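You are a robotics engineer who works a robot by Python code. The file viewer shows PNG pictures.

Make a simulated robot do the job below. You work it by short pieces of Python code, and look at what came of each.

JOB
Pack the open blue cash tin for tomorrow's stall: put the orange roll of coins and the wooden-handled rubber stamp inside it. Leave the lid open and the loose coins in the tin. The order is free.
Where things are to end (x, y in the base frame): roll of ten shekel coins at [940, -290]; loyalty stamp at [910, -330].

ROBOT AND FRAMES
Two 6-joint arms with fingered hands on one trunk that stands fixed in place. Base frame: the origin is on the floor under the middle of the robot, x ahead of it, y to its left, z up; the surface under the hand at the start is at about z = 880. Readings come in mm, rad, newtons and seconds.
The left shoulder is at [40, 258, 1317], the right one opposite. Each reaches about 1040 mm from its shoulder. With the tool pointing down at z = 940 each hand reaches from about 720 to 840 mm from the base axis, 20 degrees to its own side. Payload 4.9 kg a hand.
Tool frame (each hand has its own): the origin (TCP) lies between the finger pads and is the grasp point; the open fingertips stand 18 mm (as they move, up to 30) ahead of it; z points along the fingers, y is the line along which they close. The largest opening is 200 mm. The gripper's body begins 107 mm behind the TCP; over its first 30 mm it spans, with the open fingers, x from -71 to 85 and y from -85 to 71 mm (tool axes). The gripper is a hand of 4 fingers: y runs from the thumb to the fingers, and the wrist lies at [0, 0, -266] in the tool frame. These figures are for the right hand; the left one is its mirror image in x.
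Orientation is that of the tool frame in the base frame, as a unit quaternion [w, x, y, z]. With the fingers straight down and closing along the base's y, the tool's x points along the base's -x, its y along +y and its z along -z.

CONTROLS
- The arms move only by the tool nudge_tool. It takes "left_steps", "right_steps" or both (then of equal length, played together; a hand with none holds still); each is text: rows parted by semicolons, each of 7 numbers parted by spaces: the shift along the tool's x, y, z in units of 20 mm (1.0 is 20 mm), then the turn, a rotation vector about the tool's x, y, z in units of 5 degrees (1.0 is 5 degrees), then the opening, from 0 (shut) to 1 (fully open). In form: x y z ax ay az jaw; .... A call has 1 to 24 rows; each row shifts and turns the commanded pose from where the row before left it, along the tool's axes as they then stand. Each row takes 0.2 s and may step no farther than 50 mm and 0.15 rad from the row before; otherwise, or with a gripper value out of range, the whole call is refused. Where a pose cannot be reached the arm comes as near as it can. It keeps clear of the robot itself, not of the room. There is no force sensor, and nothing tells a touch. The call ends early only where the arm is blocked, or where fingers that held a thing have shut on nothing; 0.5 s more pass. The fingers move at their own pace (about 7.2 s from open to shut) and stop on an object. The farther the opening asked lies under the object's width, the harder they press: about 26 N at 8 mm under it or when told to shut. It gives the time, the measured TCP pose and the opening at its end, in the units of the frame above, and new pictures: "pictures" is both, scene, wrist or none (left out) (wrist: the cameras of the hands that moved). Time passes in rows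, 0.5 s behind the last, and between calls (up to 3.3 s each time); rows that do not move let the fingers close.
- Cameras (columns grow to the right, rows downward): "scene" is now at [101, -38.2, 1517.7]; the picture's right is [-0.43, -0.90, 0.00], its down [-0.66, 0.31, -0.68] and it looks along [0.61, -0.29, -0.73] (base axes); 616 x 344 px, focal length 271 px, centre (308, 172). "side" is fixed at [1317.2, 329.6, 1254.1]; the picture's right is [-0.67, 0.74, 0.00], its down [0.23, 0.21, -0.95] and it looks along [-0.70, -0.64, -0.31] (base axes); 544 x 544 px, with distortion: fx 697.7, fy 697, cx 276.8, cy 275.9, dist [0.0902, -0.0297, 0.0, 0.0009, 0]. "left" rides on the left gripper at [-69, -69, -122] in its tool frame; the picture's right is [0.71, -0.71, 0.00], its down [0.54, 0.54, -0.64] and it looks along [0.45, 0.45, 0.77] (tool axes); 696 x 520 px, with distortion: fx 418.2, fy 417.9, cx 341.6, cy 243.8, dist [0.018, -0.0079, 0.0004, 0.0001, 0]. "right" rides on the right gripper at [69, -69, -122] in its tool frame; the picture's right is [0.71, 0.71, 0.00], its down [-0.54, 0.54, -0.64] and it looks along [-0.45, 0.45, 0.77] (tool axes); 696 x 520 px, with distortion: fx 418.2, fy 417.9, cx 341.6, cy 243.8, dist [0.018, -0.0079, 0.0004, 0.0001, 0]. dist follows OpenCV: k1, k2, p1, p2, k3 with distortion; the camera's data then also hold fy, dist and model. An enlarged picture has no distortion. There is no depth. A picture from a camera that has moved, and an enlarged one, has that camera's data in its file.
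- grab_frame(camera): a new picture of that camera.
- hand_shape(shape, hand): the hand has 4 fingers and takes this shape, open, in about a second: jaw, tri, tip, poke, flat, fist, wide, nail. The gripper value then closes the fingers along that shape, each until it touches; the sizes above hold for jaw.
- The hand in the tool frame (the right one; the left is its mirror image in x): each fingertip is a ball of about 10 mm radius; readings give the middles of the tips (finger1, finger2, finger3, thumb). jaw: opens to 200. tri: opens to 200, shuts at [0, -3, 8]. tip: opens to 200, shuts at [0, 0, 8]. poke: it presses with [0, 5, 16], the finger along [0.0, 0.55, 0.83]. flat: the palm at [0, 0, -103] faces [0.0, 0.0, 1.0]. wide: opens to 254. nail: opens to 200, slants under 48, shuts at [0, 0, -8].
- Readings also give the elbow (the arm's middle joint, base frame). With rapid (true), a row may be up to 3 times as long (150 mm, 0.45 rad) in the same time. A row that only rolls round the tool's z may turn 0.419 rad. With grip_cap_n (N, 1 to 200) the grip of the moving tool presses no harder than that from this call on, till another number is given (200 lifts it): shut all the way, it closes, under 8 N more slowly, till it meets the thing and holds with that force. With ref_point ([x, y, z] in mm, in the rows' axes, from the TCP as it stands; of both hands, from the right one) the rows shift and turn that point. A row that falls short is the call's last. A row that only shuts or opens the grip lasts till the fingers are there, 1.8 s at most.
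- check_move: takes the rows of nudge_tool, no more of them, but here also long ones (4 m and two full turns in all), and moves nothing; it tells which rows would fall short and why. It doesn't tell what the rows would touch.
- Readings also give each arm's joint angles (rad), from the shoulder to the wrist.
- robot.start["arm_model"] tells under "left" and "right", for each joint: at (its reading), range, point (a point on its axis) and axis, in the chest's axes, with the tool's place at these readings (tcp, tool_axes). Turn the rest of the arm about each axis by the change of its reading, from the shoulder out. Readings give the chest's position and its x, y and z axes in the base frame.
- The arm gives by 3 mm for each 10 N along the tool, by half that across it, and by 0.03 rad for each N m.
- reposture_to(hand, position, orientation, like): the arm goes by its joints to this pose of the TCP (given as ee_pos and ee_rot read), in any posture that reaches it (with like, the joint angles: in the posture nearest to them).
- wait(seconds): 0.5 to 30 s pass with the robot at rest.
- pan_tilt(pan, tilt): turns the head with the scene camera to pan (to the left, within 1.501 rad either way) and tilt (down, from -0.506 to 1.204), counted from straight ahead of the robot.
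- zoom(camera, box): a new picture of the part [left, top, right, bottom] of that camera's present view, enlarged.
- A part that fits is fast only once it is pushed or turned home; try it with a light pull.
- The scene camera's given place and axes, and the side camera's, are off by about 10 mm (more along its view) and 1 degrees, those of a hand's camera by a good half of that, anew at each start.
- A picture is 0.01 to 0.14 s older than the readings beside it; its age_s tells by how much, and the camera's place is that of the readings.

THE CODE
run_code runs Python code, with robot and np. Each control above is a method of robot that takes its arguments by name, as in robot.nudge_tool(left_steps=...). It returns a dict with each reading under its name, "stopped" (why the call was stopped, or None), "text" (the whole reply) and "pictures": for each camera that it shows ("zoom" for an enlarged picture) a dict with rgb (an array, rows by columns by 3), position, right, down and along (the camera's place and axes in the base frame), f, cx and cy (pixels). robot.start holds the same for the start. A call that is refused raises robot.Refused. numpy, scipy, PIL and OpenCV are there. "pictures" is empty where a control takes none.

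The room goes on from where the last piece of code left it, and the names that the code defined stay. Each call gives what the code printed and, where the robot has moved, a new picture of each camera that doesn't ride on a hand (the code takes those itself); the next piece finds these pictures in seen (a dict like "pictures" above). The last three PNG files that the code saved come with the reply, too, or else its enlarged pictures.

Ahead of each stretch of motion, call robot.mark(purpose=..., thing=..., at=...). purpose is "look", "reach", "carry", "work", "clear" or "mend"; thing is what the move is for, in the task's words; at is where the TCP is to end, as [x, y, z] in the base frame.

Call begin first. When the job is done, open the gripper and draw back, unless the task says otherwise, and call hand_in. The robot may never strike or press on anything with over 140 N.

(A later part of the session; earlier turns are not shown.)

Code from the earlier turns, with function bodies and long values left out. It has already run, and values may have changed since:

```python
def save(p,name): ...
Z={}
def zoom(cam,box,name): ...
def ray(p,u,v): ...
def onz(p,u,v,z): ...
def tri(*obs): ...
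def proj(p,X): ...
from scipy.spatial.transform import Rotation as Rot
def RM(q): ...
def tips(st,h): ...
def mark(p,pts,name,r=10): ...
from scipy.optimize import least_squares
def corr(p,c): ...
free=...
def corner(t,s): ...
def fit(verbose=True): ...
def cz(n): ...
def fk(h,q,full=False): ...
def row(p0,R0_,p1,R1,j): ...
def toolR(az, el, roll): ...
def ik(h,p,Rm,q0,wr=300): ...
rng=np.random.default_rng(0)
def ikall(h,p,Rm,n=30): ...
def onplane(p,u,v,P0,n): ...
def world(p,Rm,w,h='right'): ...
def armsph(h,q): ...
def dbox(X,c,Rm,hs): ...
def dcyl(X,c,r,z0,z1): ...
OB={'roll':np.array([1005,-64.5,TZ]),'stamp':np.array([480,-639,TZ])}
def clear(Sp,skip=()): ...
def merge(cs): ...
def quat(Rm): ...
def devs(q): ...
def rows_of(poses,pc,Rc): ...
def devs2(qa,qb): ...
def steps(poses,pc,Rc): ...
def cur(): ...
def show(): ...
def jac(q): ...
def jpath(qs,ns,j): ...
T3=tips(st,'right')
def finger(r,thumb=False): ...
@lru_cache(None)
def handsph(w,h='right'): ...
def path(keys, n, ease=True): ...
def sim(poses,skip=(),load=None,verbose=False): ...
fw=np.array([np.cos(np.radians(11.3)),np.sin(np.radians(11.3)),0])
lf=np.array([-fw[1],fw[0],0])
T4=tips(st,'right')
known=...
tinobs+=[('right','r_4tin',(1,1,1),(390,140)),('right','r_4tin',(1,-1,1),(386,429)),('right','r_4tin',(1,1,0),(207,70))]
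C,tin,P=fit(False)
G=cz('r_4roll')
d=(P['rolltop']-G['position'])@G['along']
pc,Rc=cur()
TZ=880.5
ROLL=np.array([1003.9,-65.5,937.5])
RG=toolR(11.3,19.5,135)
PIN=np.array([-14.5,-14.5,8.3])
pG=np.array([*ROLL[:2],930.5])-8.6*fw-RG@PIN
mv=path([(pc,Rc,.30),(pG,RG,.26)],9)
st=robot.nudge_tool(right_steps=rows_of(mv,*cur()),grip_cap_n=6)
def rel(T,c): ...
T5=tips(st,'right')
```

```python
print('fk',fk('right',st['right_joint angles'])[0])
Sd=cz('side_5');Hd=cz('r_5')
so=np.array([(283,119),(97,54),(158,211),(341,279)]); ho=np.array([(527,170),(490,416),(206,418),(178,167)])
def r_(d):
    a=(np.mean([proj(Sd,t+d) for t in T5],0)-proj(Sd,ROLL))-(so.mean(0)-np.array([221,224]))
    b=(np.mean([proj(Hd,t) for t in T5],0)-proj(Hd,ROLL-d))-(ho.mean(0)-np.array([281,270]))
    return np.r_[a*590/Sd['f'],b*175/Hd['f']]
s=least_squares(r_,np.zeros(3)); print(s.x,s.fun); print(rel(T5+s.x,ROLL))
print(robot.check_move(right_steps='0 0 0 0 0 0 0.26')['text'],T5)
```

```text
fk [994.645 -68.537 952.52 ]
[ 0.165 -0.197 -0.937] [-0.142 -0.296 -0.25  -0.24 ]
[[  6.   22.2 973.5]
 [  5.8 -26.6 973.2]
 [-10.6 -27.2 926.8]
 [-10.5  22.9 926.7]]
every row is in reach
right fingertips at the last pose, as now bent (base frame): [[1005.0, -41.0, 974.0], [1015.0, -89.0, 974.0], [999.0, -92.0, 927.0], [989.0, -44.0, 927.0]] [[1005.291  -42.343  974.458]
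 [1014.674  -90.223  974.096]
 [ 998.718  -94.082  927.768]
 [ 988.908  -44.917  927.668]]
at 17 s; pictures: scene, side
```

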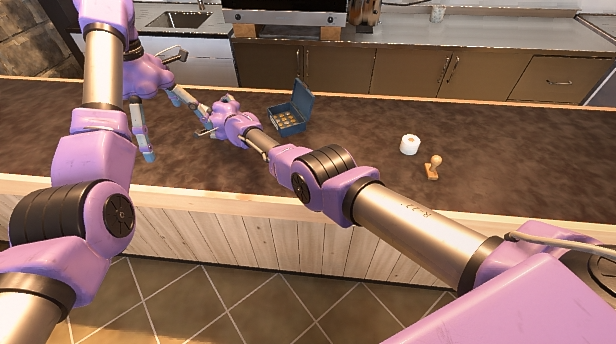

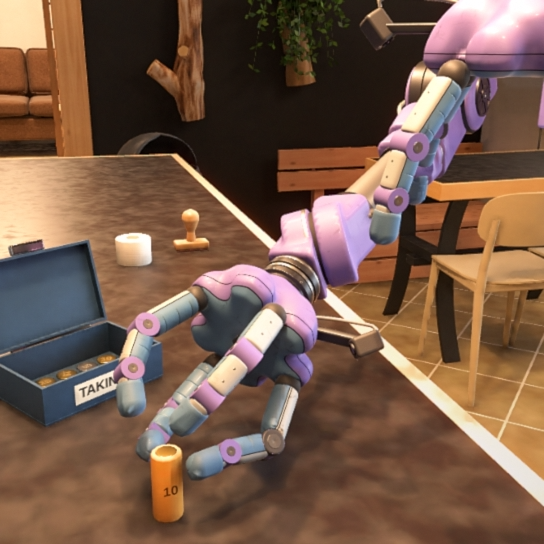

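```python
pc,Rc=cur(); p1=pc+2.0*lf+0.7*fw+[0,0,1.0]
robot.mark(purpose='reach',thing='orange roll of coins',at=p1.tolist())
mv=[(p1,Rc,.26),(p1,Rc,.26),(p1,Rc,.155)]
st=robot.nudge_tool(right_steps=rows_of(mv,pc,Rc),grip_cap_n=6); show()
T6=tips(st,'right'); print(rel(T6,ROLL))
zoom('right',[215,95,495,305],'r_6'); print(proj(cz('r_6'),ROLL))
zoom('side',[105,390,255,540],'side_6')
```

```text
stopped None | t 18.5 | pos [994.7, -66.0, 953.8] | w 33.8 
 tips [[20.9, 0.1, 5.9], [-0.3, 20.3, 5.2], [-22.6, 0.8, 5.1], [0.3, -24.5, 5.2]] 
 q [1.098, -0.187, 0.0, 0.199, 0.065, -0.089, 0.677]
["right joints allow a turn about the tool's z of: [3.142, -4.538]"]
[[  1.4  16.  965.8]
 [  0.5 -13.3 965.3]
 [ -9.5 -15.2 937.5]
 [-10.   18.9 936. ]]
r_6 (517, 696, 3) 1030.8 315.1 366.3
[280.357 289.816]
side_6 (544, 544, 3) 2546.5 622.8 -411.6
at 19 s; pictures: scene, side, r_6.png, side_6.png
```

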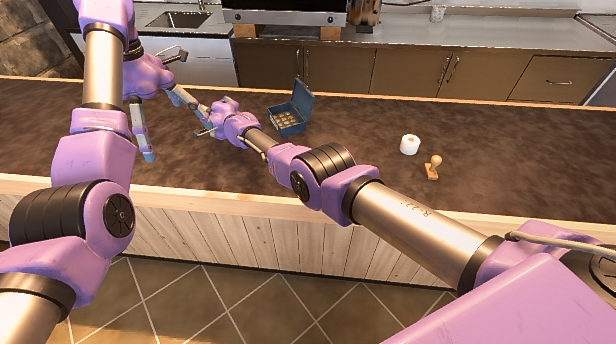

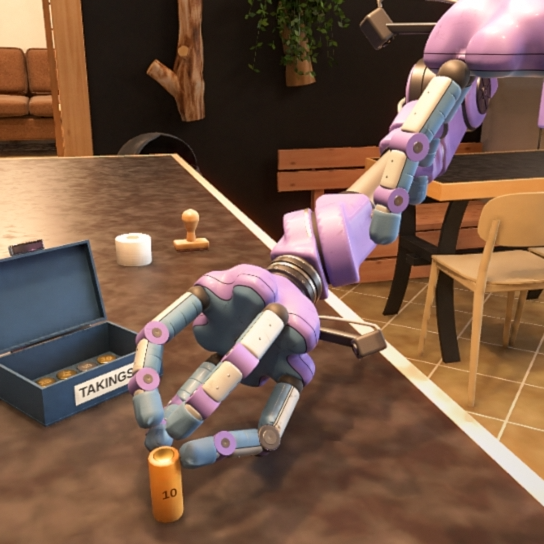

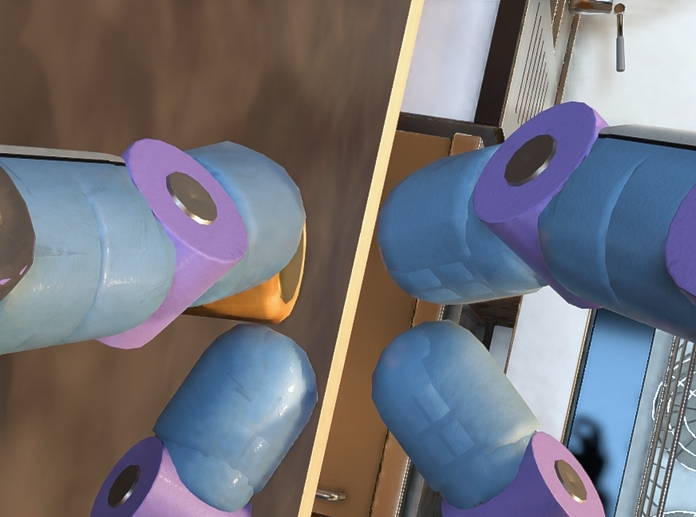

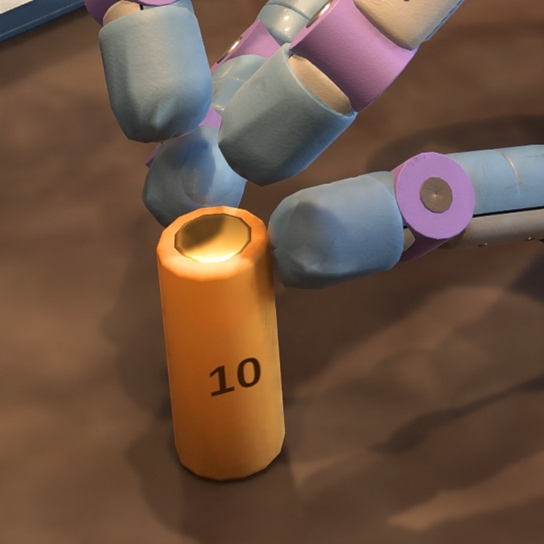

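```python
pc,Rc=cur()
robot.mark(purpose='mend',thing='orange roll of coins',at=pc.tolist())
st=robot.nudge_tool(right_steps='0 0 0 0 0 0 0.22; 0 0 0 0 0 0 0.30'); show()
T7=tips(st,'right'); print(rel(T7,ROLL))
zoom('right',[215,95,495,305],'r_7'); print(proj(cz('r_7'),ROLL))
zoom('side',[115,430,220,535],'side_7'); print(proj(cz('side_7'),ROLL))
```

```text
stopped None | t 20.1 | pos [994.7, -66.0, 953.8] | w 59.0 
 tips [[39.8, 0.0, 8.5], [0.2, 39.7, 7.9], [-39.4, -0.5, 7.9], [-0.1, -40.2, 8.0]] 
 q [1.098, -0.187, 0.0, 0.199, 0.065, -0.087, 0.677]
["right joints allow a turn about the tool's z of: [3.142, -4.538]"]
[[  8.3  29.4 977.5]
 [  7.8 -26.7 977.7]
 [-11.1 -26.1 924.5]
 [-11.2  29.7 924.3]]
r_7 (517, 696, 3) 1030.8 315.1 366.3
[280.285 289.927]
side_7 (544, 544, 3) 3639.0 837.2 -795.2
[263.919 114.001]
at 20 s; pictures: scene, side, r_7.png, side_7.png
```

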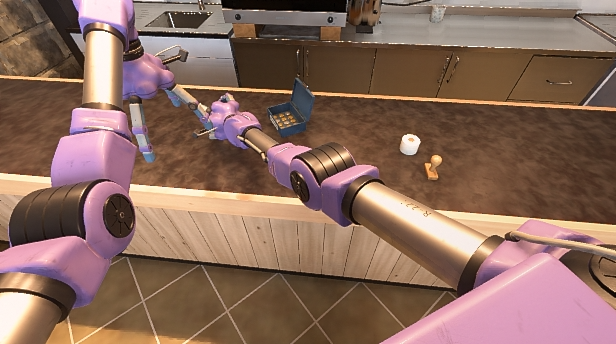

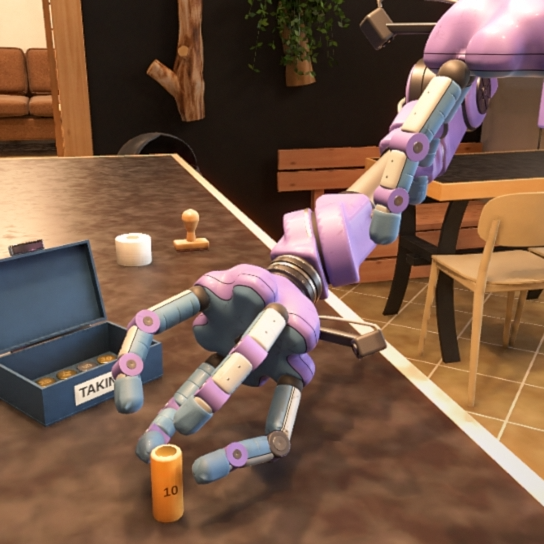

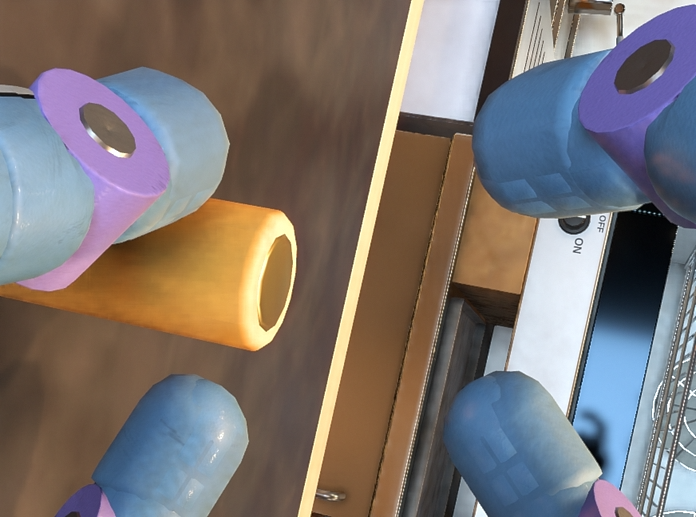

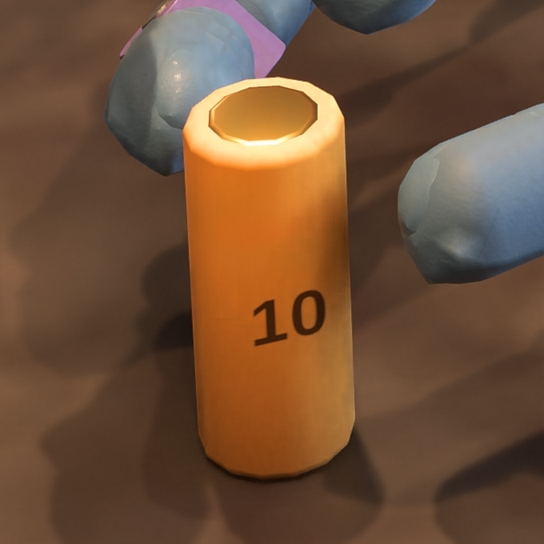

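```python
SH=np.array([40.3,-258.1,1317.2]); F3=np.array([-109,0,7.9]); WR=np.array([0,0,-265.8]); DL=np.array([-np.sin(.096),0,np.cos(.096)])
def polar(X): return np.hypot(*(np.array(X)[:2]-SH[:2])),np.degrees(np.arctan2(X[1]-SH[1],X[0]-SH[0]))
def unpolar(rho,a,z): return np.array([SH[0]+rho*np.cos(np.radians(a)),SH[1]+rho*np.sin(np.radians(a)),z])
from scipy.optimize import brentq,minimize_scalar
def maxrho(a,z,Rm,pt=F3,L=773.55): return brentq(lambda r:np.linalg.norm(unpolar(r,a,z)+Rm@(WR-pt)-SH)-L,800,1100)
r0,a0=polar(ROLL); print(r0,a0)
for z in [903,906,909]:
  for dy in [12,16,20,25,30,35,40]:
    s=minimize_scalar(lambda el:-maxrho(a0,z,toolR(a0+dy,el,135)),bounds=(0,30),method='bounded'); Rm=toolR(a0+dy,s.x,135); d=Rm@DL
    print(z,dy,round(s.x,1),'margin',round(-s.fun-r0,1),'el10',round(maxrho(a0,z,toolR(a0+dy,10,135))-r0,1),'beta',round(np.degrees(np.arctan2(d[1],d[0]))-a0,1))
pc,Rc=cur()
zP=906.5; aS=a0-np.degrees(29/r0); RS=toolR(aS+17.5,8.5,135); tS=unpolar(maxrho(aS,zP,RS),aS,zP); print(tS,rel(tS[None],ROLL))
def trans(n=24):
    out=[]
    for s in np.linspace(0,1,n+1)[1:]:
        e=.4*s+.6*(3*s*s-2*s**3); w=59+141*min(1,s*1.08)
        Rm=toolR(11.3+(aS+17.5-11.3)*e,19.5+(8.5-19.5)*e**1.6,135)
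        t=T7[2]+(tS-T7[2])*e-(9*fw+7*lf)*np.sin(np.pi*s)+np.array([0,0,4])*np.sin(np.pi*s)
        out.append((t-Rm@np.array([-(w/2+9.2),0,7.9]),Rm,w/200))
    return out
mv=trans(); sim(mv,verbose=True)
for lag in [2,4]: print('lag',lag,merge([clear(world(p,Rm,200*mv[max(0,i-lag)][2])) for i,(p,Rm,j) in enumerate(mv)]))
print('lead',merge([clear(world(p,Rm,200*mv[min(23,i+2)][2])) for i,(p,Rm,j) in enumerate(mv)]))
```

```text
982.6595137686298 11.303071525721899
903 12 7.6 margin 0.8 el10 0.4 beta 8.0
903 16 7.9 margin 1.9 el10 1.6 beta 12.0
903 20 8.4 margin 1.2 el10 1.1 beta 16.0
903 25 9.3 margin -2.1 el10 -2.1 beta 21.0
903 30 10.4 margin -8.1 el10 -8.1 beta 26.0
903 35 11.9 margin -16.5 el10 -16.7 beta 31.0
903 40 13.8 margin -27.2 el10 -27.9 beta 35.9
906 12 7.4 margin 2.0 el10 1.6 beta 8.0
906 16 7.7 margin 3.2 el10 2.8 beta 12.0
906 20 8.2 margin 2.5 el10 2.3 beta 16.0
906 25 9.1 margin -0.9 el10 -0.9 beta 21.0
906 30 10.2 margin -6.9 el10 -6.9 beta 26.0
906 35 11.7 margin -15.3 el10 -15.5 beta 31.0
906 40 13.6 margin -26.0 el10 -26.7 beta 35.9
909 12 7.2 margin 3.3 el10 2.8 beta 8.0
909 16 7.6 margin 4.4 el10 4.0 beta 12.0
909 20 8.0 margin 3.7 el10 3.5 beta 16.0
909 25 8.9 margin 0.3 el10 0.3 beta 21.0
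909 30 10.0 margin -5.7 el10 -5.7 beta 26.0
909 35 11.5 margin -14.2 el10 -14.3 beta 31.0
909 40 13.4 margin -24.9 el10 -25.5 beta 35.9
[1012.416  -93.466  906.5  ] [[  2.9 -29.1 906.5]]
[993.8 -64.9 955.2] [ 1.05 -0.19  0.    0.28  0.08 -0.13  0.67] 0.0 {'table': 22, 'tin': 114, 'lid': 213, 'paper': 446, 'roll': 7, 'stamp': 433, 'left': 34}
[993.2 -63.7 957.4] [ 1.03 -0.19  0.    0.32  0.13 -0.16  0.63] 0.0 {'table': 22, 'tin': 113, 'lid': 214, 'paper': 445, 'roll': 9, 'stamp': 431, 'left': 34}
[992.7 -62.5 959.5] [ 1.02 -0.19  0.    0.35  0.19 -0.18  0.58] 0.0 {'table': 22, 'tin': 113, 'lid': 213, 'paper': 444, 'roll': 10, 'stamp': 430, 'left': 33}
[992.1 -61.2 961.4] [ 1.01 -0.19  0.    0.38  0.24 -0.19  0.52] 0.0 {'table': 23, 'tin': 112, 'lid': 213, 'paper': 443, 'roll': 11, 'stamp': 429, 'left': 34}
[991.5 -59.9 963.3] [ 1.   -0.19  0.    0.4   0.31 -0.21  0.47] 0.0 {'table': 23, 'tin': 111, 'lid': 211, 'paper': 442, 'roll': 12, 'stamp': 428, 'left': 34}
[990.9 -58.5 965. ] [ 0.99 -0.18  0.    0.41  0.37 -0.22  0.4 ] 0.0 {'table': 24, 'tin': 110, 'lid': 211, 'paper': 441, 'roll': 13, 'stamp': 427, 'left': 35}
[990.3 -57.  966.7] [ 0.99 -0.18  0.    0.43  0.44 -0.23  0.33] 0.0 {'table': 24, 'tin': 110, 'lid': 210, 'paper': 440, 'roll': 13, 'stamp': 425, 'left': 36}
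[989.6 -55.5 968.3] [ 0.98 -0.18  0.    0.44  0.52 -0.23  0.26] 0.0 {'table': 24, 'tin': 109, 'lid': 210, 'paper': 438, 'roll': 14, 'stamp': 424, 'left': 38}
[988.9 -53.8 969.8] [ 0.98 -0.18  0.    0.45  0.6  -0.24  0.18] 0.0 {'table': 24, 'tin': 109, 'lid': 209, 'paper': 436, 'roll': 14, 'stamp': 422, 'left': 40}
[988.2 -52.1 971.2] [ 0.97 -0.17  0.    0.45  0.69 -0.25  0.09] 0.0 {'table': 24, 'tin': 109, 'lid': 209, 'paper': 435, 'roll': 15, 'stamp': 421, 'left': 42}
[987.5 -50.3 972.6] [ 0.97 -0.17  0.    0.46  0.77 -0.25  0.  ] 0.0 {'table': 24, 'tin': 109, 'lid': 210, 'paper': 433, 'roll': 15, 'stamp': 419, 'left': 44}
[986.8 -48.4 973.9] [ 0.97 -0.17  0.    0.46  0.87 -0.26 -0.09] 0.0 {'table': 24, 'tin': 110, 'lid': 210, 'paper': 431, 'roll': 15, 'stamp': 418, 'left': 46}
[986.  -46.4 975.1] [ 0.96 -0.17  0.    0.46  0.96 -0.27 -0.18] 0.0 {'table': 23, 'tin': 110, 'lid': 209, 'paper': 429, 'roll': 14, 'stamp': 416, 'left': 48}
[985.3 -44.3 976.3] [ 0.96 -0.16  0.    0.45  1.06 -0.27 -0.28] 0.0 {'table': 23, 'tin': 111, 'lid': 207, 'paper': 428, 'roll': 14, 'stamp': 415, 'left': 51}
[984.5 -42.1 977.4] [ 0.96 -0.16  0.    0.45  1.16 -0.28 -0.37] 0.0 {'table': 23, 'tin': 112, 'lid': 205, 'paper': 426, 'roll': 14, 'stamp': 414, 'left': 53}
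[983.7 -39.9 978.6] [ 0.97 -0.16  0.    0.44  1.25 -0.29 -0.46] 0.0 {'table': 22, 'tin': 114, 'lid': 203, 'paper': 425, 'roll': 13, 'stamp': 413, 'left': 54}
[983.  -37.6 979.7] [ 0.97 -0.16  0.    0.43  1.35 -0.3  -0.55] 0.0 {'table': 21, 'tin': 115, 'lid': 202, 'paper': 424, 'roll': 13, 'stamp': 412, 'left': 51}
[982.3 -35.2 980.8] [ 0.97 -0.16  0.    0.41  1.43 -0.31 -0.63] 0.0 {'table': 21, 'tin': 117, 'lid': 201, 'paper': 423, 'roll': 12, 'stamp': 411, 'left': 49}
[981.6 -32.8 981.9] [ 0.98 -0.15  0.    0.4   1.52 -0.33 -0.71] 0.0 {'table': 20, 'tin': 120, 'lid': 200, 'paper': 422, 'roll': 11, 'stamp': 411, 'left': 47}
[980.9 -30.2 983. ] [ 0.98 -0.15  0.    0.38  1.59 -0.34 -0.78] 0.0 {'table': 19, 'tin': 122, 'lid': 199, 'paper': 422, 'roll': 10, 'stamp': 410, 'left': 45}
[980.3 -27.6 984.1] [ 0.99 -0.15  0.    0.37  1.66 -0.35 -0.84] 0.0 {'table': 18, 'tin': 125, 'lid': 199, 'paper': 422, 'roll': 9, 'stamp': 411, 'left': 44}
[979.8 -24.9 985.3] [ 1.   -0.15  0.    0.35  1.72 -0.36 -0.9 ] 0.0 {'table': 17, 'tin': 126, 'lid': 199, 'paper': 422, 'roll': 9, 'stamp': 411, 'left': 43}
[980.  -23.8 984.9] [ 1.02 -0.15  0.    0.3   1.82 -0.37 -0.99] 0.0 {'table': 16, 'tin': 124, 'lid': 197, 'paper': 422, 'roll': 8, 'stamp': 412, 'left': 43}
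[980.4 -23.1 984. ] [ 1.07 -0.15  0.    0.2   2.   -0.4  -1.16] 0.0 {'table': 15, 'tin': 122, 'lid': 196, 'paper': 423, 'roll': 7, 'stamp': 414, 'left': 44}
steps (np.float64(3.0), 0.019) ikerr 0.0 dq [0.05 0.   0.   0.11 0.18 0.03 0.17] qend [ 1.07 -0.15  0.    0.2   2.   -0.4  -1.16]
{'table': 15, 'tin': 109, 'lid': 196, 'paper': 422, 'roll': 7, 'stamp': 410, 'left': 33}
every row is in reach
lag 2 {'table': 15, 'tin': 111, 'lid': 196, 'paper': 438, 'roll': 4, 'stamp': 486, 'left': 33}
lag 4 {'table': 20, 'tin': 114, 'lid': 196, 'paper': 438, 'roll': -1, 'stamp': 486, 'left': 33}
lead {'table': 14, 'tin': 107, 'lid': 196, 'paper': 438, 'roll': 7, 'stamp': 486, 'left': 33}
at 20 s; pictures: scene, side
```

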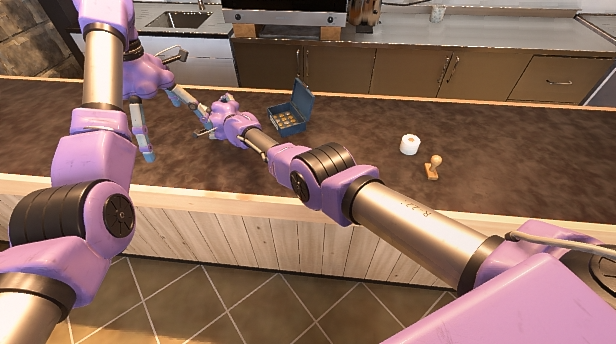

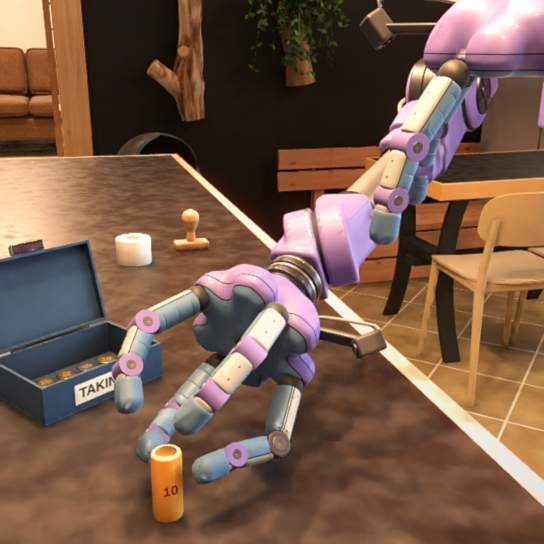

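```python
zP=907.5; aS=a0-np.degrees(35/r0); RS=toolR(aS+16.5,8.2,135); tS=unpolar(maxrho(aS,zP,RS)-.3,aS,zP)
mv=trans(); sim(mv)
print('lag',merge([clear(world(p,Rm,200*mv[max(0,i-4)][2])) for i,(p,Rm,j) in enumerate(mv)]))
robot.mark(purpose='reach',thing='orange roll of coins',at=mv[-1][0].tolist())
st=robot.nudge_tool(right_steps=rows_of(mv,*cur())); show()
T8=tips(st,'right'); print(rel(T8,ROLL),rel(tS[None],ROLL))
pf,Rf=fk('right',st['right_joint angles']); print('fk tip',rel((pf+Rf@np.array(st['right_fingertips'][2]))[None],ROLL))
zoom('right',[60,210,300,390],'r_8'); mark(cz('r_8'),T8,'r_8.png'); print(proj(cz('r_8'),ROLL))
zoom('side',[95,410,225,540],'side_8'); mark(cz('side_8'),T8,'side_8.png')
zoom('scene',[167,93,270,151],'sc_8'); mark(cz('sc_8'),T8,'sc_8.png')
```

```text
steps (np.float64(2.8), 0.019) ikerr 0.0 dq [0.04 0.   0.   0.09 0.15 0.03 0.14] qend [ 1.06 -0.14  0.    0.22  1.96 -0.39 -1.12]
{'table': 16, 'tin': 107, 'lid': 192, 'paper': 419, 'roll': 7, 'stamp': 408, 'left': 34}
every row is in reach
lag {'table': 21, 'tin': 111, 'lid': 192, 'paper': 434, 'roll': 3, 'stamp': 482, 'left': 34}
stopped None | t 25.3 | pos [981.8, -29.7, 985.2] | w 198.8 
 tips [[110.5, -0.3, 8.0], [0.1, 110.1, 7.0], [-108.9, 0.2, 8.0], [0.1, -110.4, 7.6]] 
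 q [1.037, -0.147, 0.0, 0.271, 1.902, -0.382, -1.063]
["right joints allow a turn about the tool's z of: [4.363, -1.92]"]
[[ -16.7  119.8 1061.4]
 [  23.3  -31.1 1061.1]
 [   2.5  -35.6  907.8]
 [ -38.8  114.1  907.1]] [[  2.9 -35.1 907.5]]
fk tip [[  2.7 -34.3 909. ]]
r_8 (517, 696, 3) 1203.6 810.3 97.4
[564.782 222.024]
side_8 (544, 544, 3) 2940.8 759.8 -558.9
sc_8 (344, 616, 3) 1609.5 838.8 468.6
at 25 s; pictures: scene, side, r_8.png, side_8.png, sc_8.png
```

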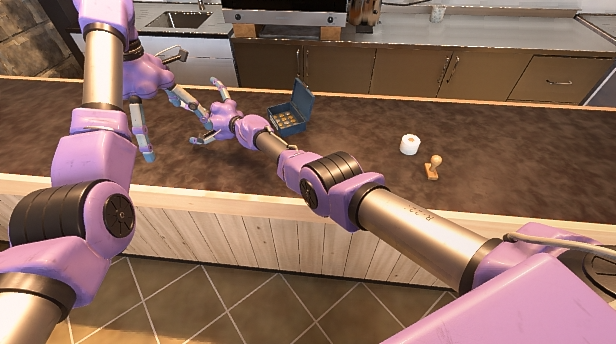

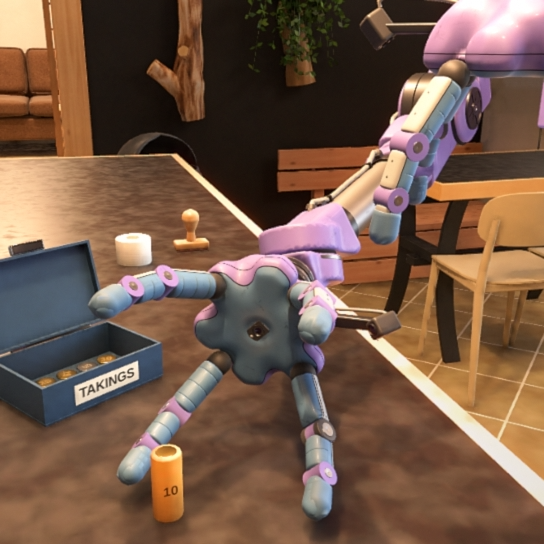

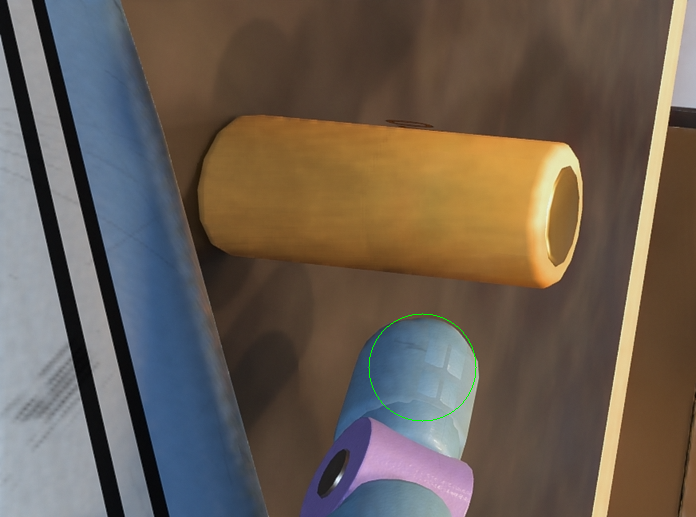

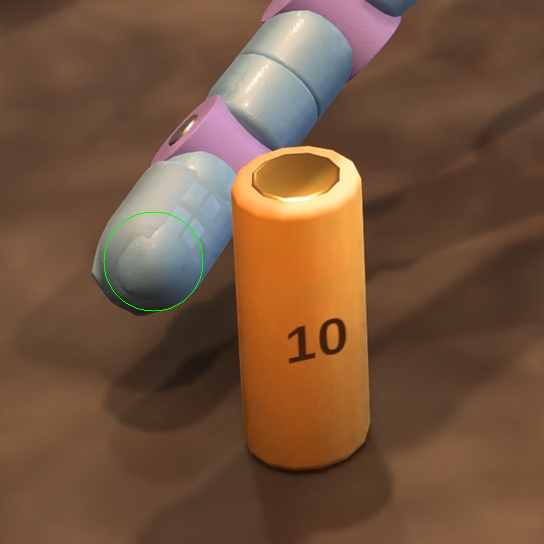

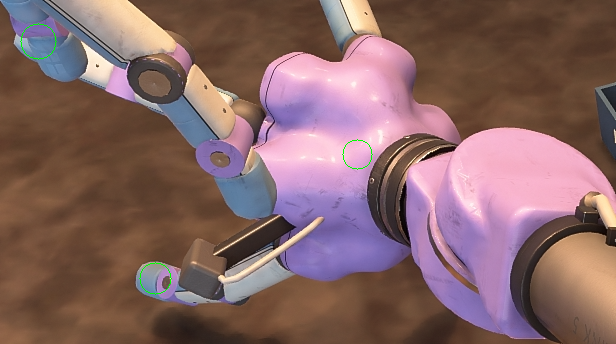

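```python
def rolltop(box_side=None,tag='x'):
    pass
pc,Rc=cur(); tip0=pc+Rc@F3; rs,as_=polar(tip0); print(rs,as_,tip0)
mv=[]
for s in [4,8,11.5,14,16,17.5,19]:
    a=as_+np.degrees(s/r0); Rm=toolR(a+16.5,8.2,135); t=unpolar(maxrho(a,907.5,Rm,L=773.9),a,907.5); mv.append((t-Rm@F3,Rm,1))
sim(mv)
robot.mark(purpose='work',thing='orange roll of coins',at=mv[-1][0].tolist())
st=robot.nudge_tool(right_steps=rows_of(mv,*cur())); show()
T9=tips(st,'right'); print(rel(T9,ROLL)[2])
zoom('right',[60,230,300,410],'r_9')
zoom('side',[105,410,235,540],'side_9'); print(proj(cz('side_9'),ROLL))
```

```text
985.6946995757028 9.235093460733824 [1013.218  -99.91   907.567]
steps (np.float64(4.7), 0.01) ikerr 0.3 dq [0. 0. 0. 0. 0. 0. 0.] qend [ 1.09 -0.17  0.    0.17  2.07 -0.38 -1.24]
{'table': 16, 'tin': 123, 'lid': 198, 'paper': 426, 'roll': -5, 'stamp': 417, 'left': 41}
every row is in reach
stopped None | t 27.2 | pos [978.3, -12.2, 986.2] | w 199.6 
 tips [[110.5, -0.3, 8.0], [0.1, 110.1, 7.0], [-111.2, 0.1, 8.1], [0.1, -110.4, 7.6]] 
 q [1.056, -0.168, 0.0, 0.229, 1.979, -0.372, -1.162]
["right joints allow a turn about the tool's z of: [0.0, 0.0]"]
[  3.6 -19.9 907.9]
r_9 (517, 696, 3) 1204.1 810.5 39.7
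side_9 (544, 544, 3) 2939.0 718.1 -558.6
[255.095 175.707]
at 27 s; pictures: scene, side, r_9.png, side_9.png
```

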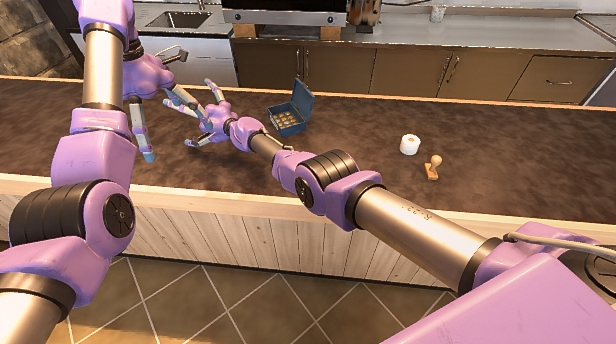

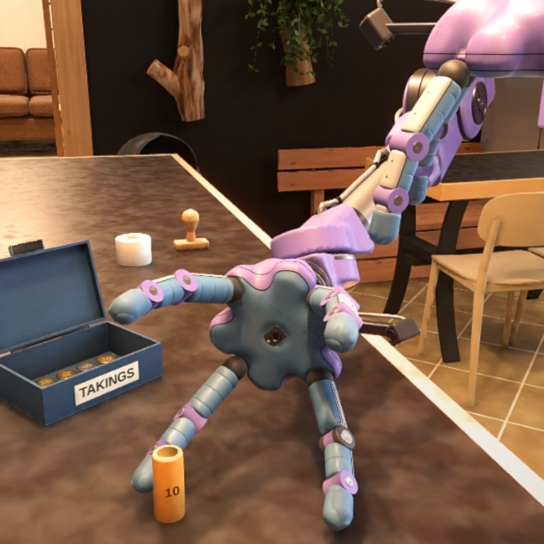

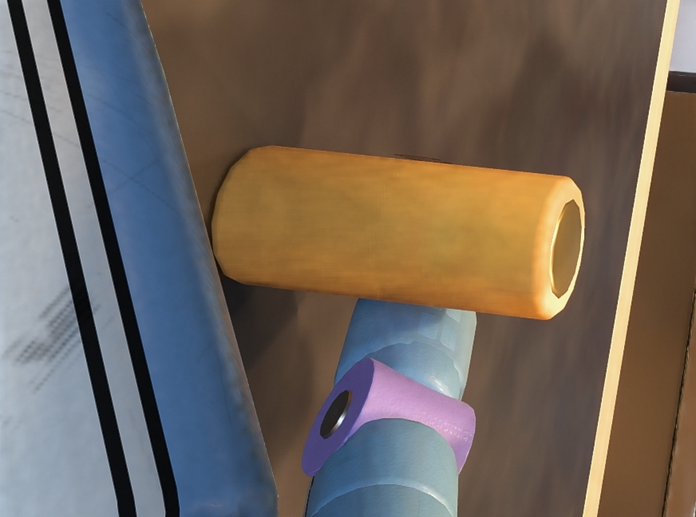

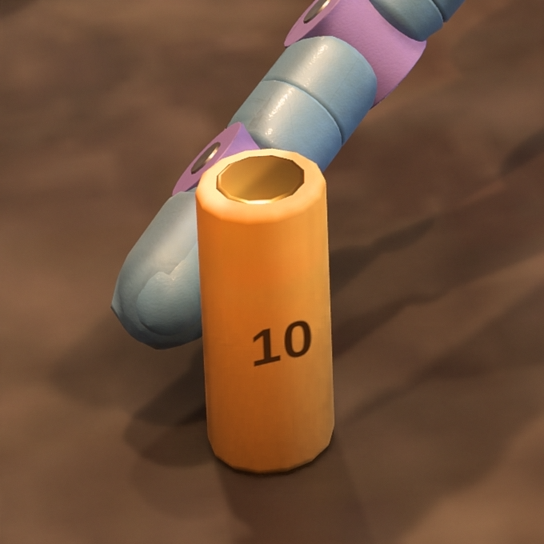

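```python
print(onz(cz('side_9'),261,178,937.5),polar(onz(cz('side_9'),261,178,937.5)))
def arc(ds,drho=0,dyaw=0,dele=0,dz=0,n=6):
    pc,Rc=cur(); t0=pc+Rc@F3; r,a=polar(t0); out=[]
    for s in np.linspace(0,1,n+1)[1:]:
        da=np.degrees(ds*s/r); Rm=Rot.from_euler('z',da+dyaw*s,degrees=True).as_matrix()@Rc
        side=np.cross([0,0,1],Rm[:,2]); Rm=Rot.from_rotvec(side/np.linalg.norm(side)*np.radians(dele*s)).as_matrix()@Rm
        out.append((unpolar(r+drho*s,a+da,t0[2]+dz*s)-Rm@F3,Rm,1))
    return out
mv=arc(14,n=6); sim(mv)
robot.mark(purpose='work',thing='orange roll of coins',at=mv[-1][0].tolist())
st=robot.nudge_tool(right_steps=rows_of(mv,*cur())); show()
T9=tips(st,'right'); print(polar(T9[2]),T9[2])
zoom('right',[60,230,300,410],'r_10')
zoom('side',[105,414,235,544],'side_10')
```

```text
[1003.6    -64.121  937.5  ] (np.float64(982.6371361977012), np.float64(11.385366709649118))
steps (np.float64(2.3), 0.002) ikerr 0.0 dq [0. 0. 0. 0. 0. 0. 0.] qend [ 1.03 -0.18  0.    0.28  1.9  -0.37 -1.09]
{'table': 16, 'tin': 133, 'lid': 209, 'paper': 432, 'roll': -17, 'stamp': 420, 'left': 36}
right hand would fall short: row 5 (row 5: the arm is stretched; short by 4.0 mm and 0.0 rad; no clear posture reaches the last pose from here)
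stopped None | t 29.1 | pos [974.5, 1.8, 985.7] | w 199.6 
 tips [[110.5, -0.3, 8.0], [0.1, 110.1, 7.0], [-109.1, 0.1, 8.9], [0.1, -110.4, 7.6]] 
 q [1.045, -0.182, 0.0, 0.244, 1.958, -0.365, -1.152]
["right joints allow a turn about the tool's z of: [0.0, 0.0]"]
(np.float64(986.6504875042975), np.float64(11.104060138176159)) [1008.479  -68.079  908.601]
r_10 (517, 696, 3) 1204.1 810.5 39.7
side_10 (544, 544, 3) 2939.0 718.1 -575.1
at 29 s; pictures: scene, side, r_10.png, side_10.png
```

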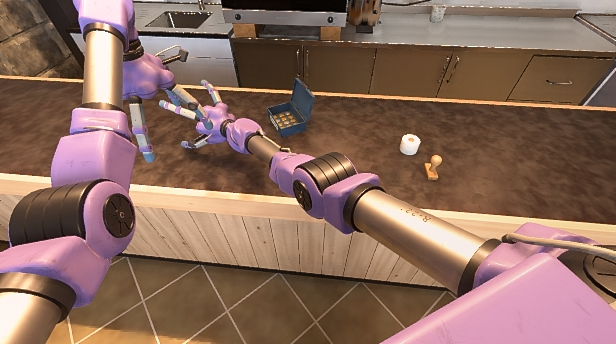

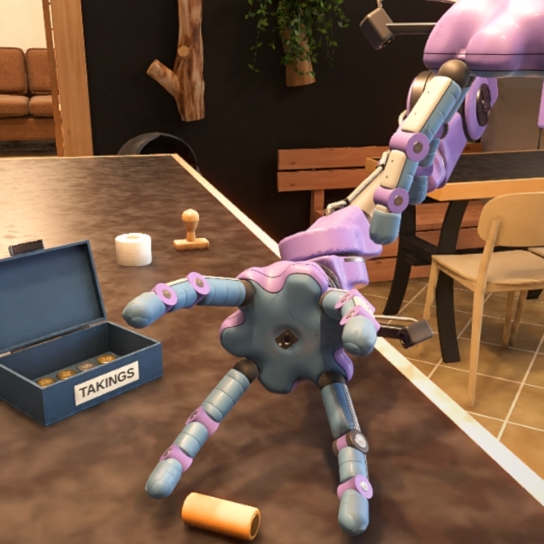

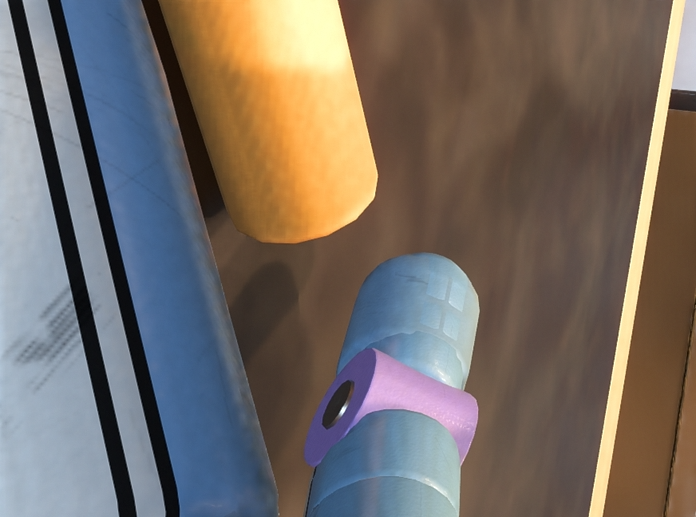

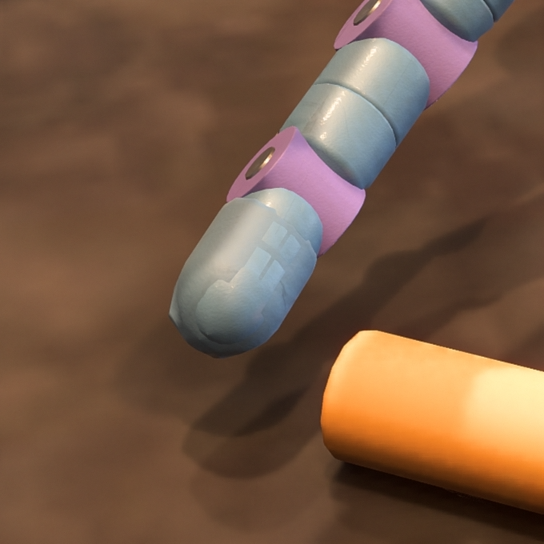

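```python
zoom('side',[160,424,280,544],'side_11')
Z['r_11']=robot.grab_frame(camera='right')['pictures']['right']
zoom('right',[60,130,340,340],'r_11z')
zoom('scene',[150,93,253,151],'sc_11')
```

```text
side_11 (544, 544, 3) 3182.2 529.5 -668.7
r_11z (517, 696, 3) 1030.4 694.6 280.2
sc_11 (344, 616, 3) 1609.5 939.7 468.6
at 29 s; pictures: side_11.png, r_11z.png, sc_11.png
```

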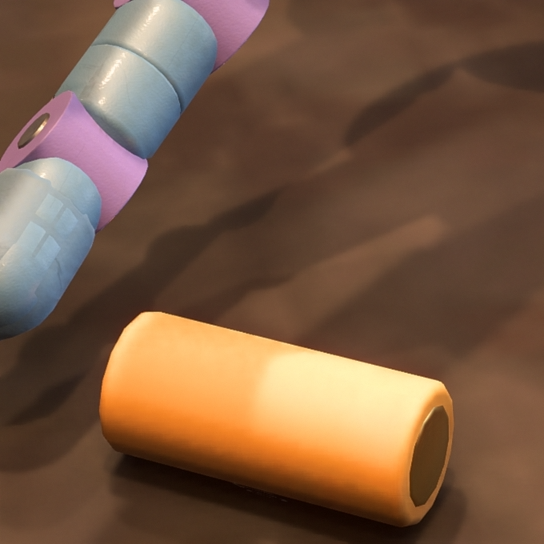

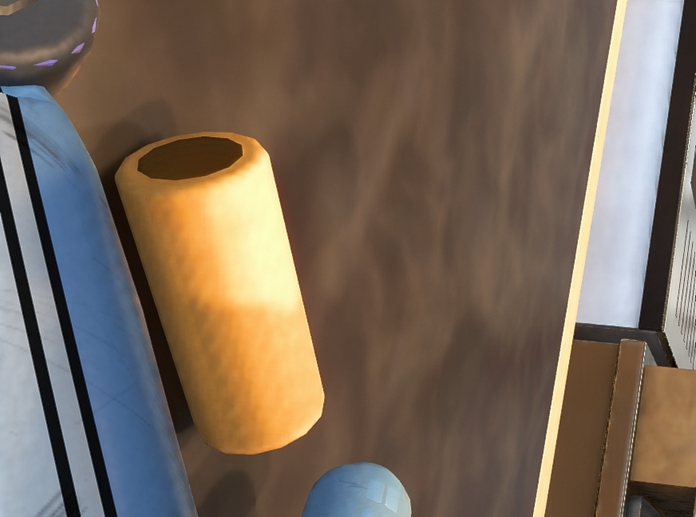

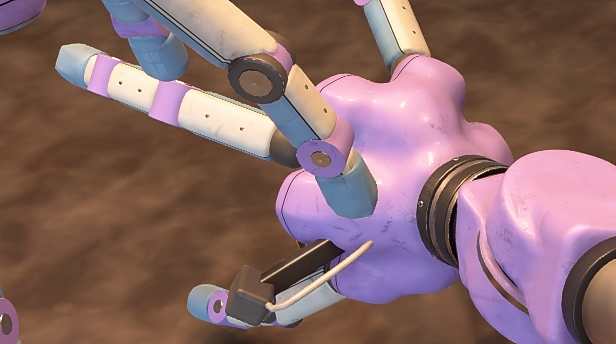

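```python
Sd=cz('side_11');Hd=cz('r_11z')
print(tri((Sd,430,456),(Hd,191,159)))
zr=TZ+12.2
E1=onz(Sd,430,456,zr);E1b=onz(Hd,191,159,zr);E0=onz(Sd,127,381,zr);E0b=onz(Hd,267,423,zr)
print(E1,E1b,E0,E0b); 
for e in (E1,E1b,E0,E0b): print(polar(e))
print(np.degrees(np.arctan2(*(E1-E0)[[1,0]])),np.degrees(np.arctan2(*(E1b-E0b)[[1,0]])),np.linalg.norm(E1-E0))
for z in [905,910,915,920]: print(z,maxrho(13.5,z,toolR(13.5+16,7.5,135),L=773.7))
```

```text
(array([977.8,   7.3, 892.5]), [0.5, 0.5])
[977.827   6.813 892.7  ] [977.01    7.772 892.7  ] [999.63  -46.108 892.7  ] [998.505 -47.345 892.7  ]
(np.float64(974.2361842198632), np.float64(15.778492538192877))
(np.float64(973.7109497027063), np.float64(15.845834924959364))
(np.float64(982.474205572752), np.float64(12.460913712733012))
(np.float64(981.108895116485), np.float64(12.404559952297902))
112.39144542887351 111.30558225557735 57.23691160515746
905 985.5626510897696
910 987.6458668182755
915 989.6881787724
920 991.6899353819324
at 29 s; pictures: none, as the robot has not moved
```

```python
def cmd(n=14):
    tp=np.array(st['right_fingertips']).mean(0); X=[];Y=[]
    for i in range(n):
        d=rng.uniform(-1,1,3)*(250 if i%2 else 120); d=np.round(d,1)
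        for sg in (1,-1):
            r=robot.check_move(right_steps='%.4f %.4f %.4f 0 0 0 1'%tuple(sg*d/20))
            X.append(tp+sg*d); Y.append(np.mean(r['right fingertips at the last pose, as now bent (base frame)'],0))
    X=np.array(X);Y=np.array(Y); Rm=Rot.align_vectors(Y-Y.mean(0),X-X.mean(0))[0].as_matrix(); p=Y.mean(0)-Rm@X.mean(0)
    print('cmd-meas',(p-cur()[0]).round(1),np.degrees(Rot.from_matrix(Rm@cur()[1].T).as_rotvec()).round(2),'rms',np.std(X@Rm.T+p-Y).round(2))
    return p,Rm
CP=cmd(6); print(CP[0],fk('right',st['right_joint angles'])[0],cur()[0])
```

```text
cmd-meas [ 2.   1.1 -1.2] [0.02 0.09 0.41] rms 0.12
[976.508   2.913 984.474] [974.87    1.796 984.431] [974.5   1.8 985.7]
at 29 s; pictures: scene, side
```

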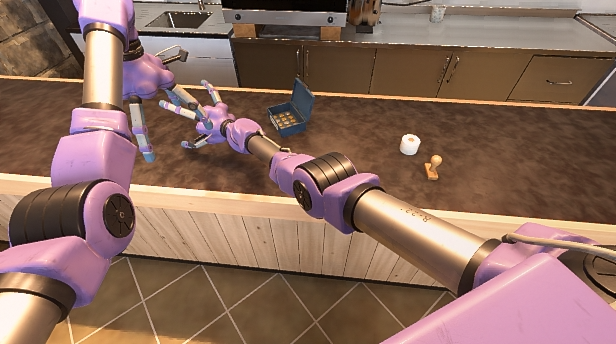

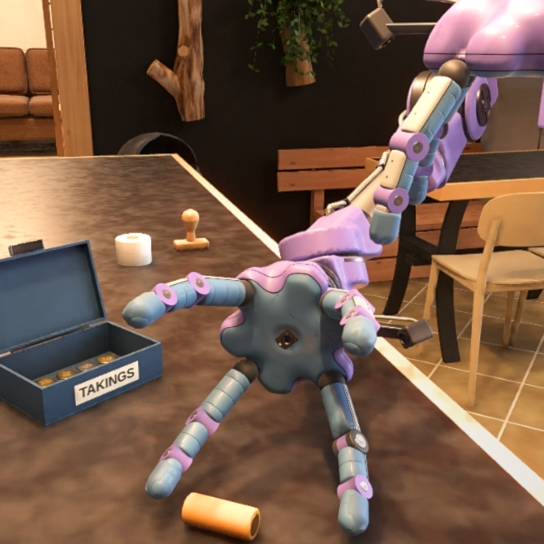

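```python
RC=np.array([988.3,-19.8,TZ+12.2]); RAZ=22.0
def uvec(a): return np.array([np.cos(np.radians(a)),np.sin(np.radians(a)),0])
_clear=clear
def clear(Sp,skip=()):
    o=_clear(Sp,skip)
    if 'roll' in o and RC is not None:
        ax=uvec(RAZ+90); d=Sp[:,:3]-RC; t=d@ax; q=np.c_[np.linalg.norm(d-np.outer(t,ax),axis=1)-12.3,abs(t)-28.6]
        o['roll']=round(float((np.linalg.norm(np.maximum(q,0),axis=1)+np.minimum(q.max(1),0)-Sp[:,3]).min()),1)
    return o
def sim(poses,skip=(),verbose=False):
    q=np.array(st['right_joint angles']);cs=[];qs=[];es=[]
    for p,Rm,j in poses:
        q[3]=max(q[3],.25); q,e=ik('right',p,Rm,q);qs.append(q.copy());es.append(e)
        cs.append(clear(np.vstack([world(p,Rm,200*j),armsph('right',q)[8:]]),skip))
        if verbose: print(p.round(1),q.round(2),round(e,1),cs[-1])
    print('steps',steps(poses,*CP),'ikerr',round(max(es),1),'dq',np.abs(np.diff(qs,axis=0)).max(0).round(2) if len(qs)>1 else '','qend',qs[-1].round(2)); print(merge(cs))
    t=robot.check_move(right_steps=rows_of(poses,*CP))['text'].split('\n')[0]; print(t); return t.startswith('every'),merge(cs)
def go(poses,purpose,thing,**kw):
    global st,CP
    robot.mark(purpose=purpose,thing=thing,at=[float(v) for v in poses[-1][0]])
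    st=robot.nudge_tool(right_steps=rows_of(poses,*CP),**kw); CP=(np.array(poses[-1][0]),poses[-1][1]); show()
    print(' meas-cmd',(cur()[0]-CP[0]).round(1),np.degrees(Rot.from_matrix(cur()[1]@CP[1].T).as_rotvec()).round(2))
def relr(T): return np.c_[(T-RC)@uvec(RAZ),(T-RC)@uvec(RAZ+90),T[:,2]].round(1)
mv=[]
for a,z,back in [(11.2,913,1),(11.5,918,1.5),(12.1,922,2),(12.9,923,2.5),(13.6,923,3),(14.0,921,2.5),(14.1,917,1.5),(14.1,913.5,.5),(14.1,911,0)]:
    Rm=toolR(a+16,8,135); t=unpolar(maxrho(a,z,Rm,L=773.7)-back,a,z); mv.append((t-Rm@F3,Rm,1))
print(relr(t[None])); sim(mv,verbose=True)
```

```text
[[ 10.4  -1.6 911. ]]
[976.7   3.7 990.4] [ 1.04 -0.19  0.    0.26  1.93 -0.36 -1.12] 0.0 {'table': 21, 'tin': 144, 'lid': 221, 'paper': 442, 'roll': 13.5, 'stamp': 429, 'left': 34}
[976.8   8.9 995.4] [ 1.04 -0.19  0.    0.28  1.87 -0.35 -1.07] 0.0 {'table': 26, 'tin': 149, 'lid': 226, 'paper': 445, 'roll': 11.5, 'stamp': 432, 'left': 29}
[975.   18.9 999.4] [ 1.03 -0.2   0.    0.3   1.82 -0.35 -1.02] 0.0 {'table': 30, 'tin': 156, 'lid': 234, 'paper': 451, 'roll': 8.2, 'stamp': 437, 'left': 25}
[ 970.9   31.9 1000.4] [ 1.02 -0.22  0.    0.32  1.78 -0.35 -0.98] 0.0 {'table': 31, 'tin': 165, 'lid': 244, 'paper': 458, 'roll': 7.4, 'stamp': 443, 'left': 22}
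[ 966.8   43.1 1000.4] [ 1.01 -0.23  0.    0.33  1.75 -0.35 -0.96] 0.0 {'table': 31, 'tin': 172, 'lid': 252, 'paper': 464, 'roll': 7.5, 'stamp': 448, 'left': 16}
[964.4  49.5 998.4] [ 1.02 -0.23  0.    0.32  1.78 -0.35 -0.99] 0.0 {'table': 29, 'tin': 176, 'lid': 257, 'paper': 467, 'roll': 5.5, 'stamp': 451, 'left': 14}
[963.3  51.  994.4] [ 1.03 -0.23  0.    0.28  1.85 -0.35 -1.07] 0.0 {'table': 25, 'tin': 175, 'lid': 257, 'paper': 468, 'roll': 1.5, 'stamp': 452, 'left': 17}
[962.9  50.9 990.9] [ 1.06 -0.23  0.    0.23  1.96 -0.36 -1.17] 0.0 {'table': 22, 'tin': 174, 'lid': 256, 'paper': 468, 'roll': -2.0, 'stamp': 453, 'left': 20}
[962.4  50.7 988.4] [ 1.08 -0.23  0.    0.17  2.05 -0.37 -1.25] 0.2 {'table': 19, 'tin': 173, 'lid': 256, 'paper': 469, 'roll': -4.5, 'stamp': 454, 'left': 22}
steps (np.float64(13.7), 0.014) ikerr 0.2 dq [0.03 0.01 0.   0.06 0.11 0.01 0.1 ] qend [ 1.08 -0.23  0.    0.17  2.05 -0.37 -1.25]
{'table': 19, 'tin': 144, 'lid': 221, 'paper': 442, 'roll': -4.5, 'stamp': 429, 'left': 14}
every row is in reach
at 29 s; pictures: scene, side
```

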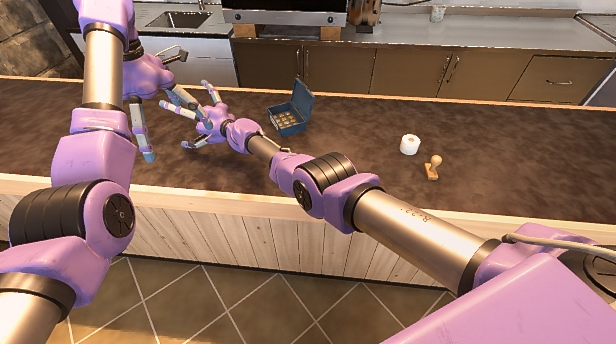

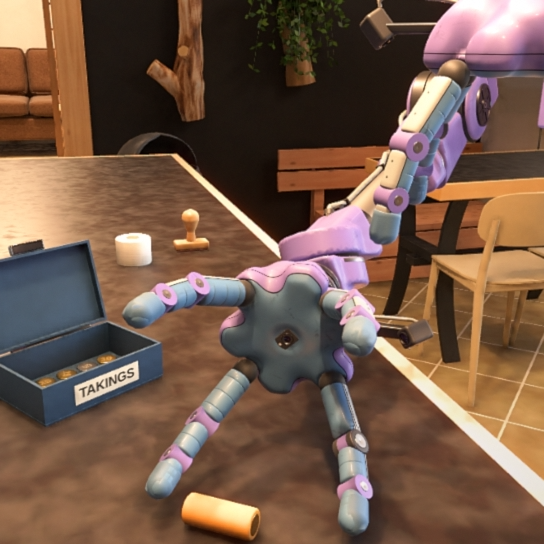

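```python
dz=np.array([5,9,12,13,12,9,6,3,1.]); ls='; '.join('0 0 %.3f 0 0 0 1'%(-d/20) for d in dz)
chk=robot.check_move(left_steps=ls,right_steps=rows_of(mv,*CP))['text']; print(chk.split('\n')[0]); assert chk.startswith('every')
go(mv,'mend','orange roll of coins',left_steps=ls)
LEFT=np.vstack([world(np.array(st['left_ee_pos']),RM(st['left_ee_rot']),200,'left'),armsph('left',st['left_joint angles'])])
T=tips(st,'right'); print(relr(T)[2])
zoom('side',[160,424,280,544],'side_12')
zoom('right',[60,230,300,410],'r_12')
```

```text
every row is in reach
stopped None | t 31.4 | pos [963.0, 50.9, 988.7] | w 199.5 
 tips [[110.5, -0.3, 8.0], [0.1, 110.1, 7.0], [-108.7, 1.2, 7.7], [0.1, -110.4, 7.6]] 
 q [1.052, -0.234, 0.0, 0.227, 1.974, -0.36, -1.19]
["left joints allow a turn about the tool's z of: [5.585, -0.175]", "right joints allow a turn about the tool's z of: [4.363, -1.92]"]
 meas-cmd [0.6 0.2 0.3] [-0.18 -0.21 -0.19]
[ 11.   -2.7 912.7]
side_12 (544, 544, 3) 3182.2 529.5 -668.7
r_12 (517, 696, 3) 1204.1 810.5 39.7
at 31 s; pictures: scene, side, side_12.png, r_12.png
```

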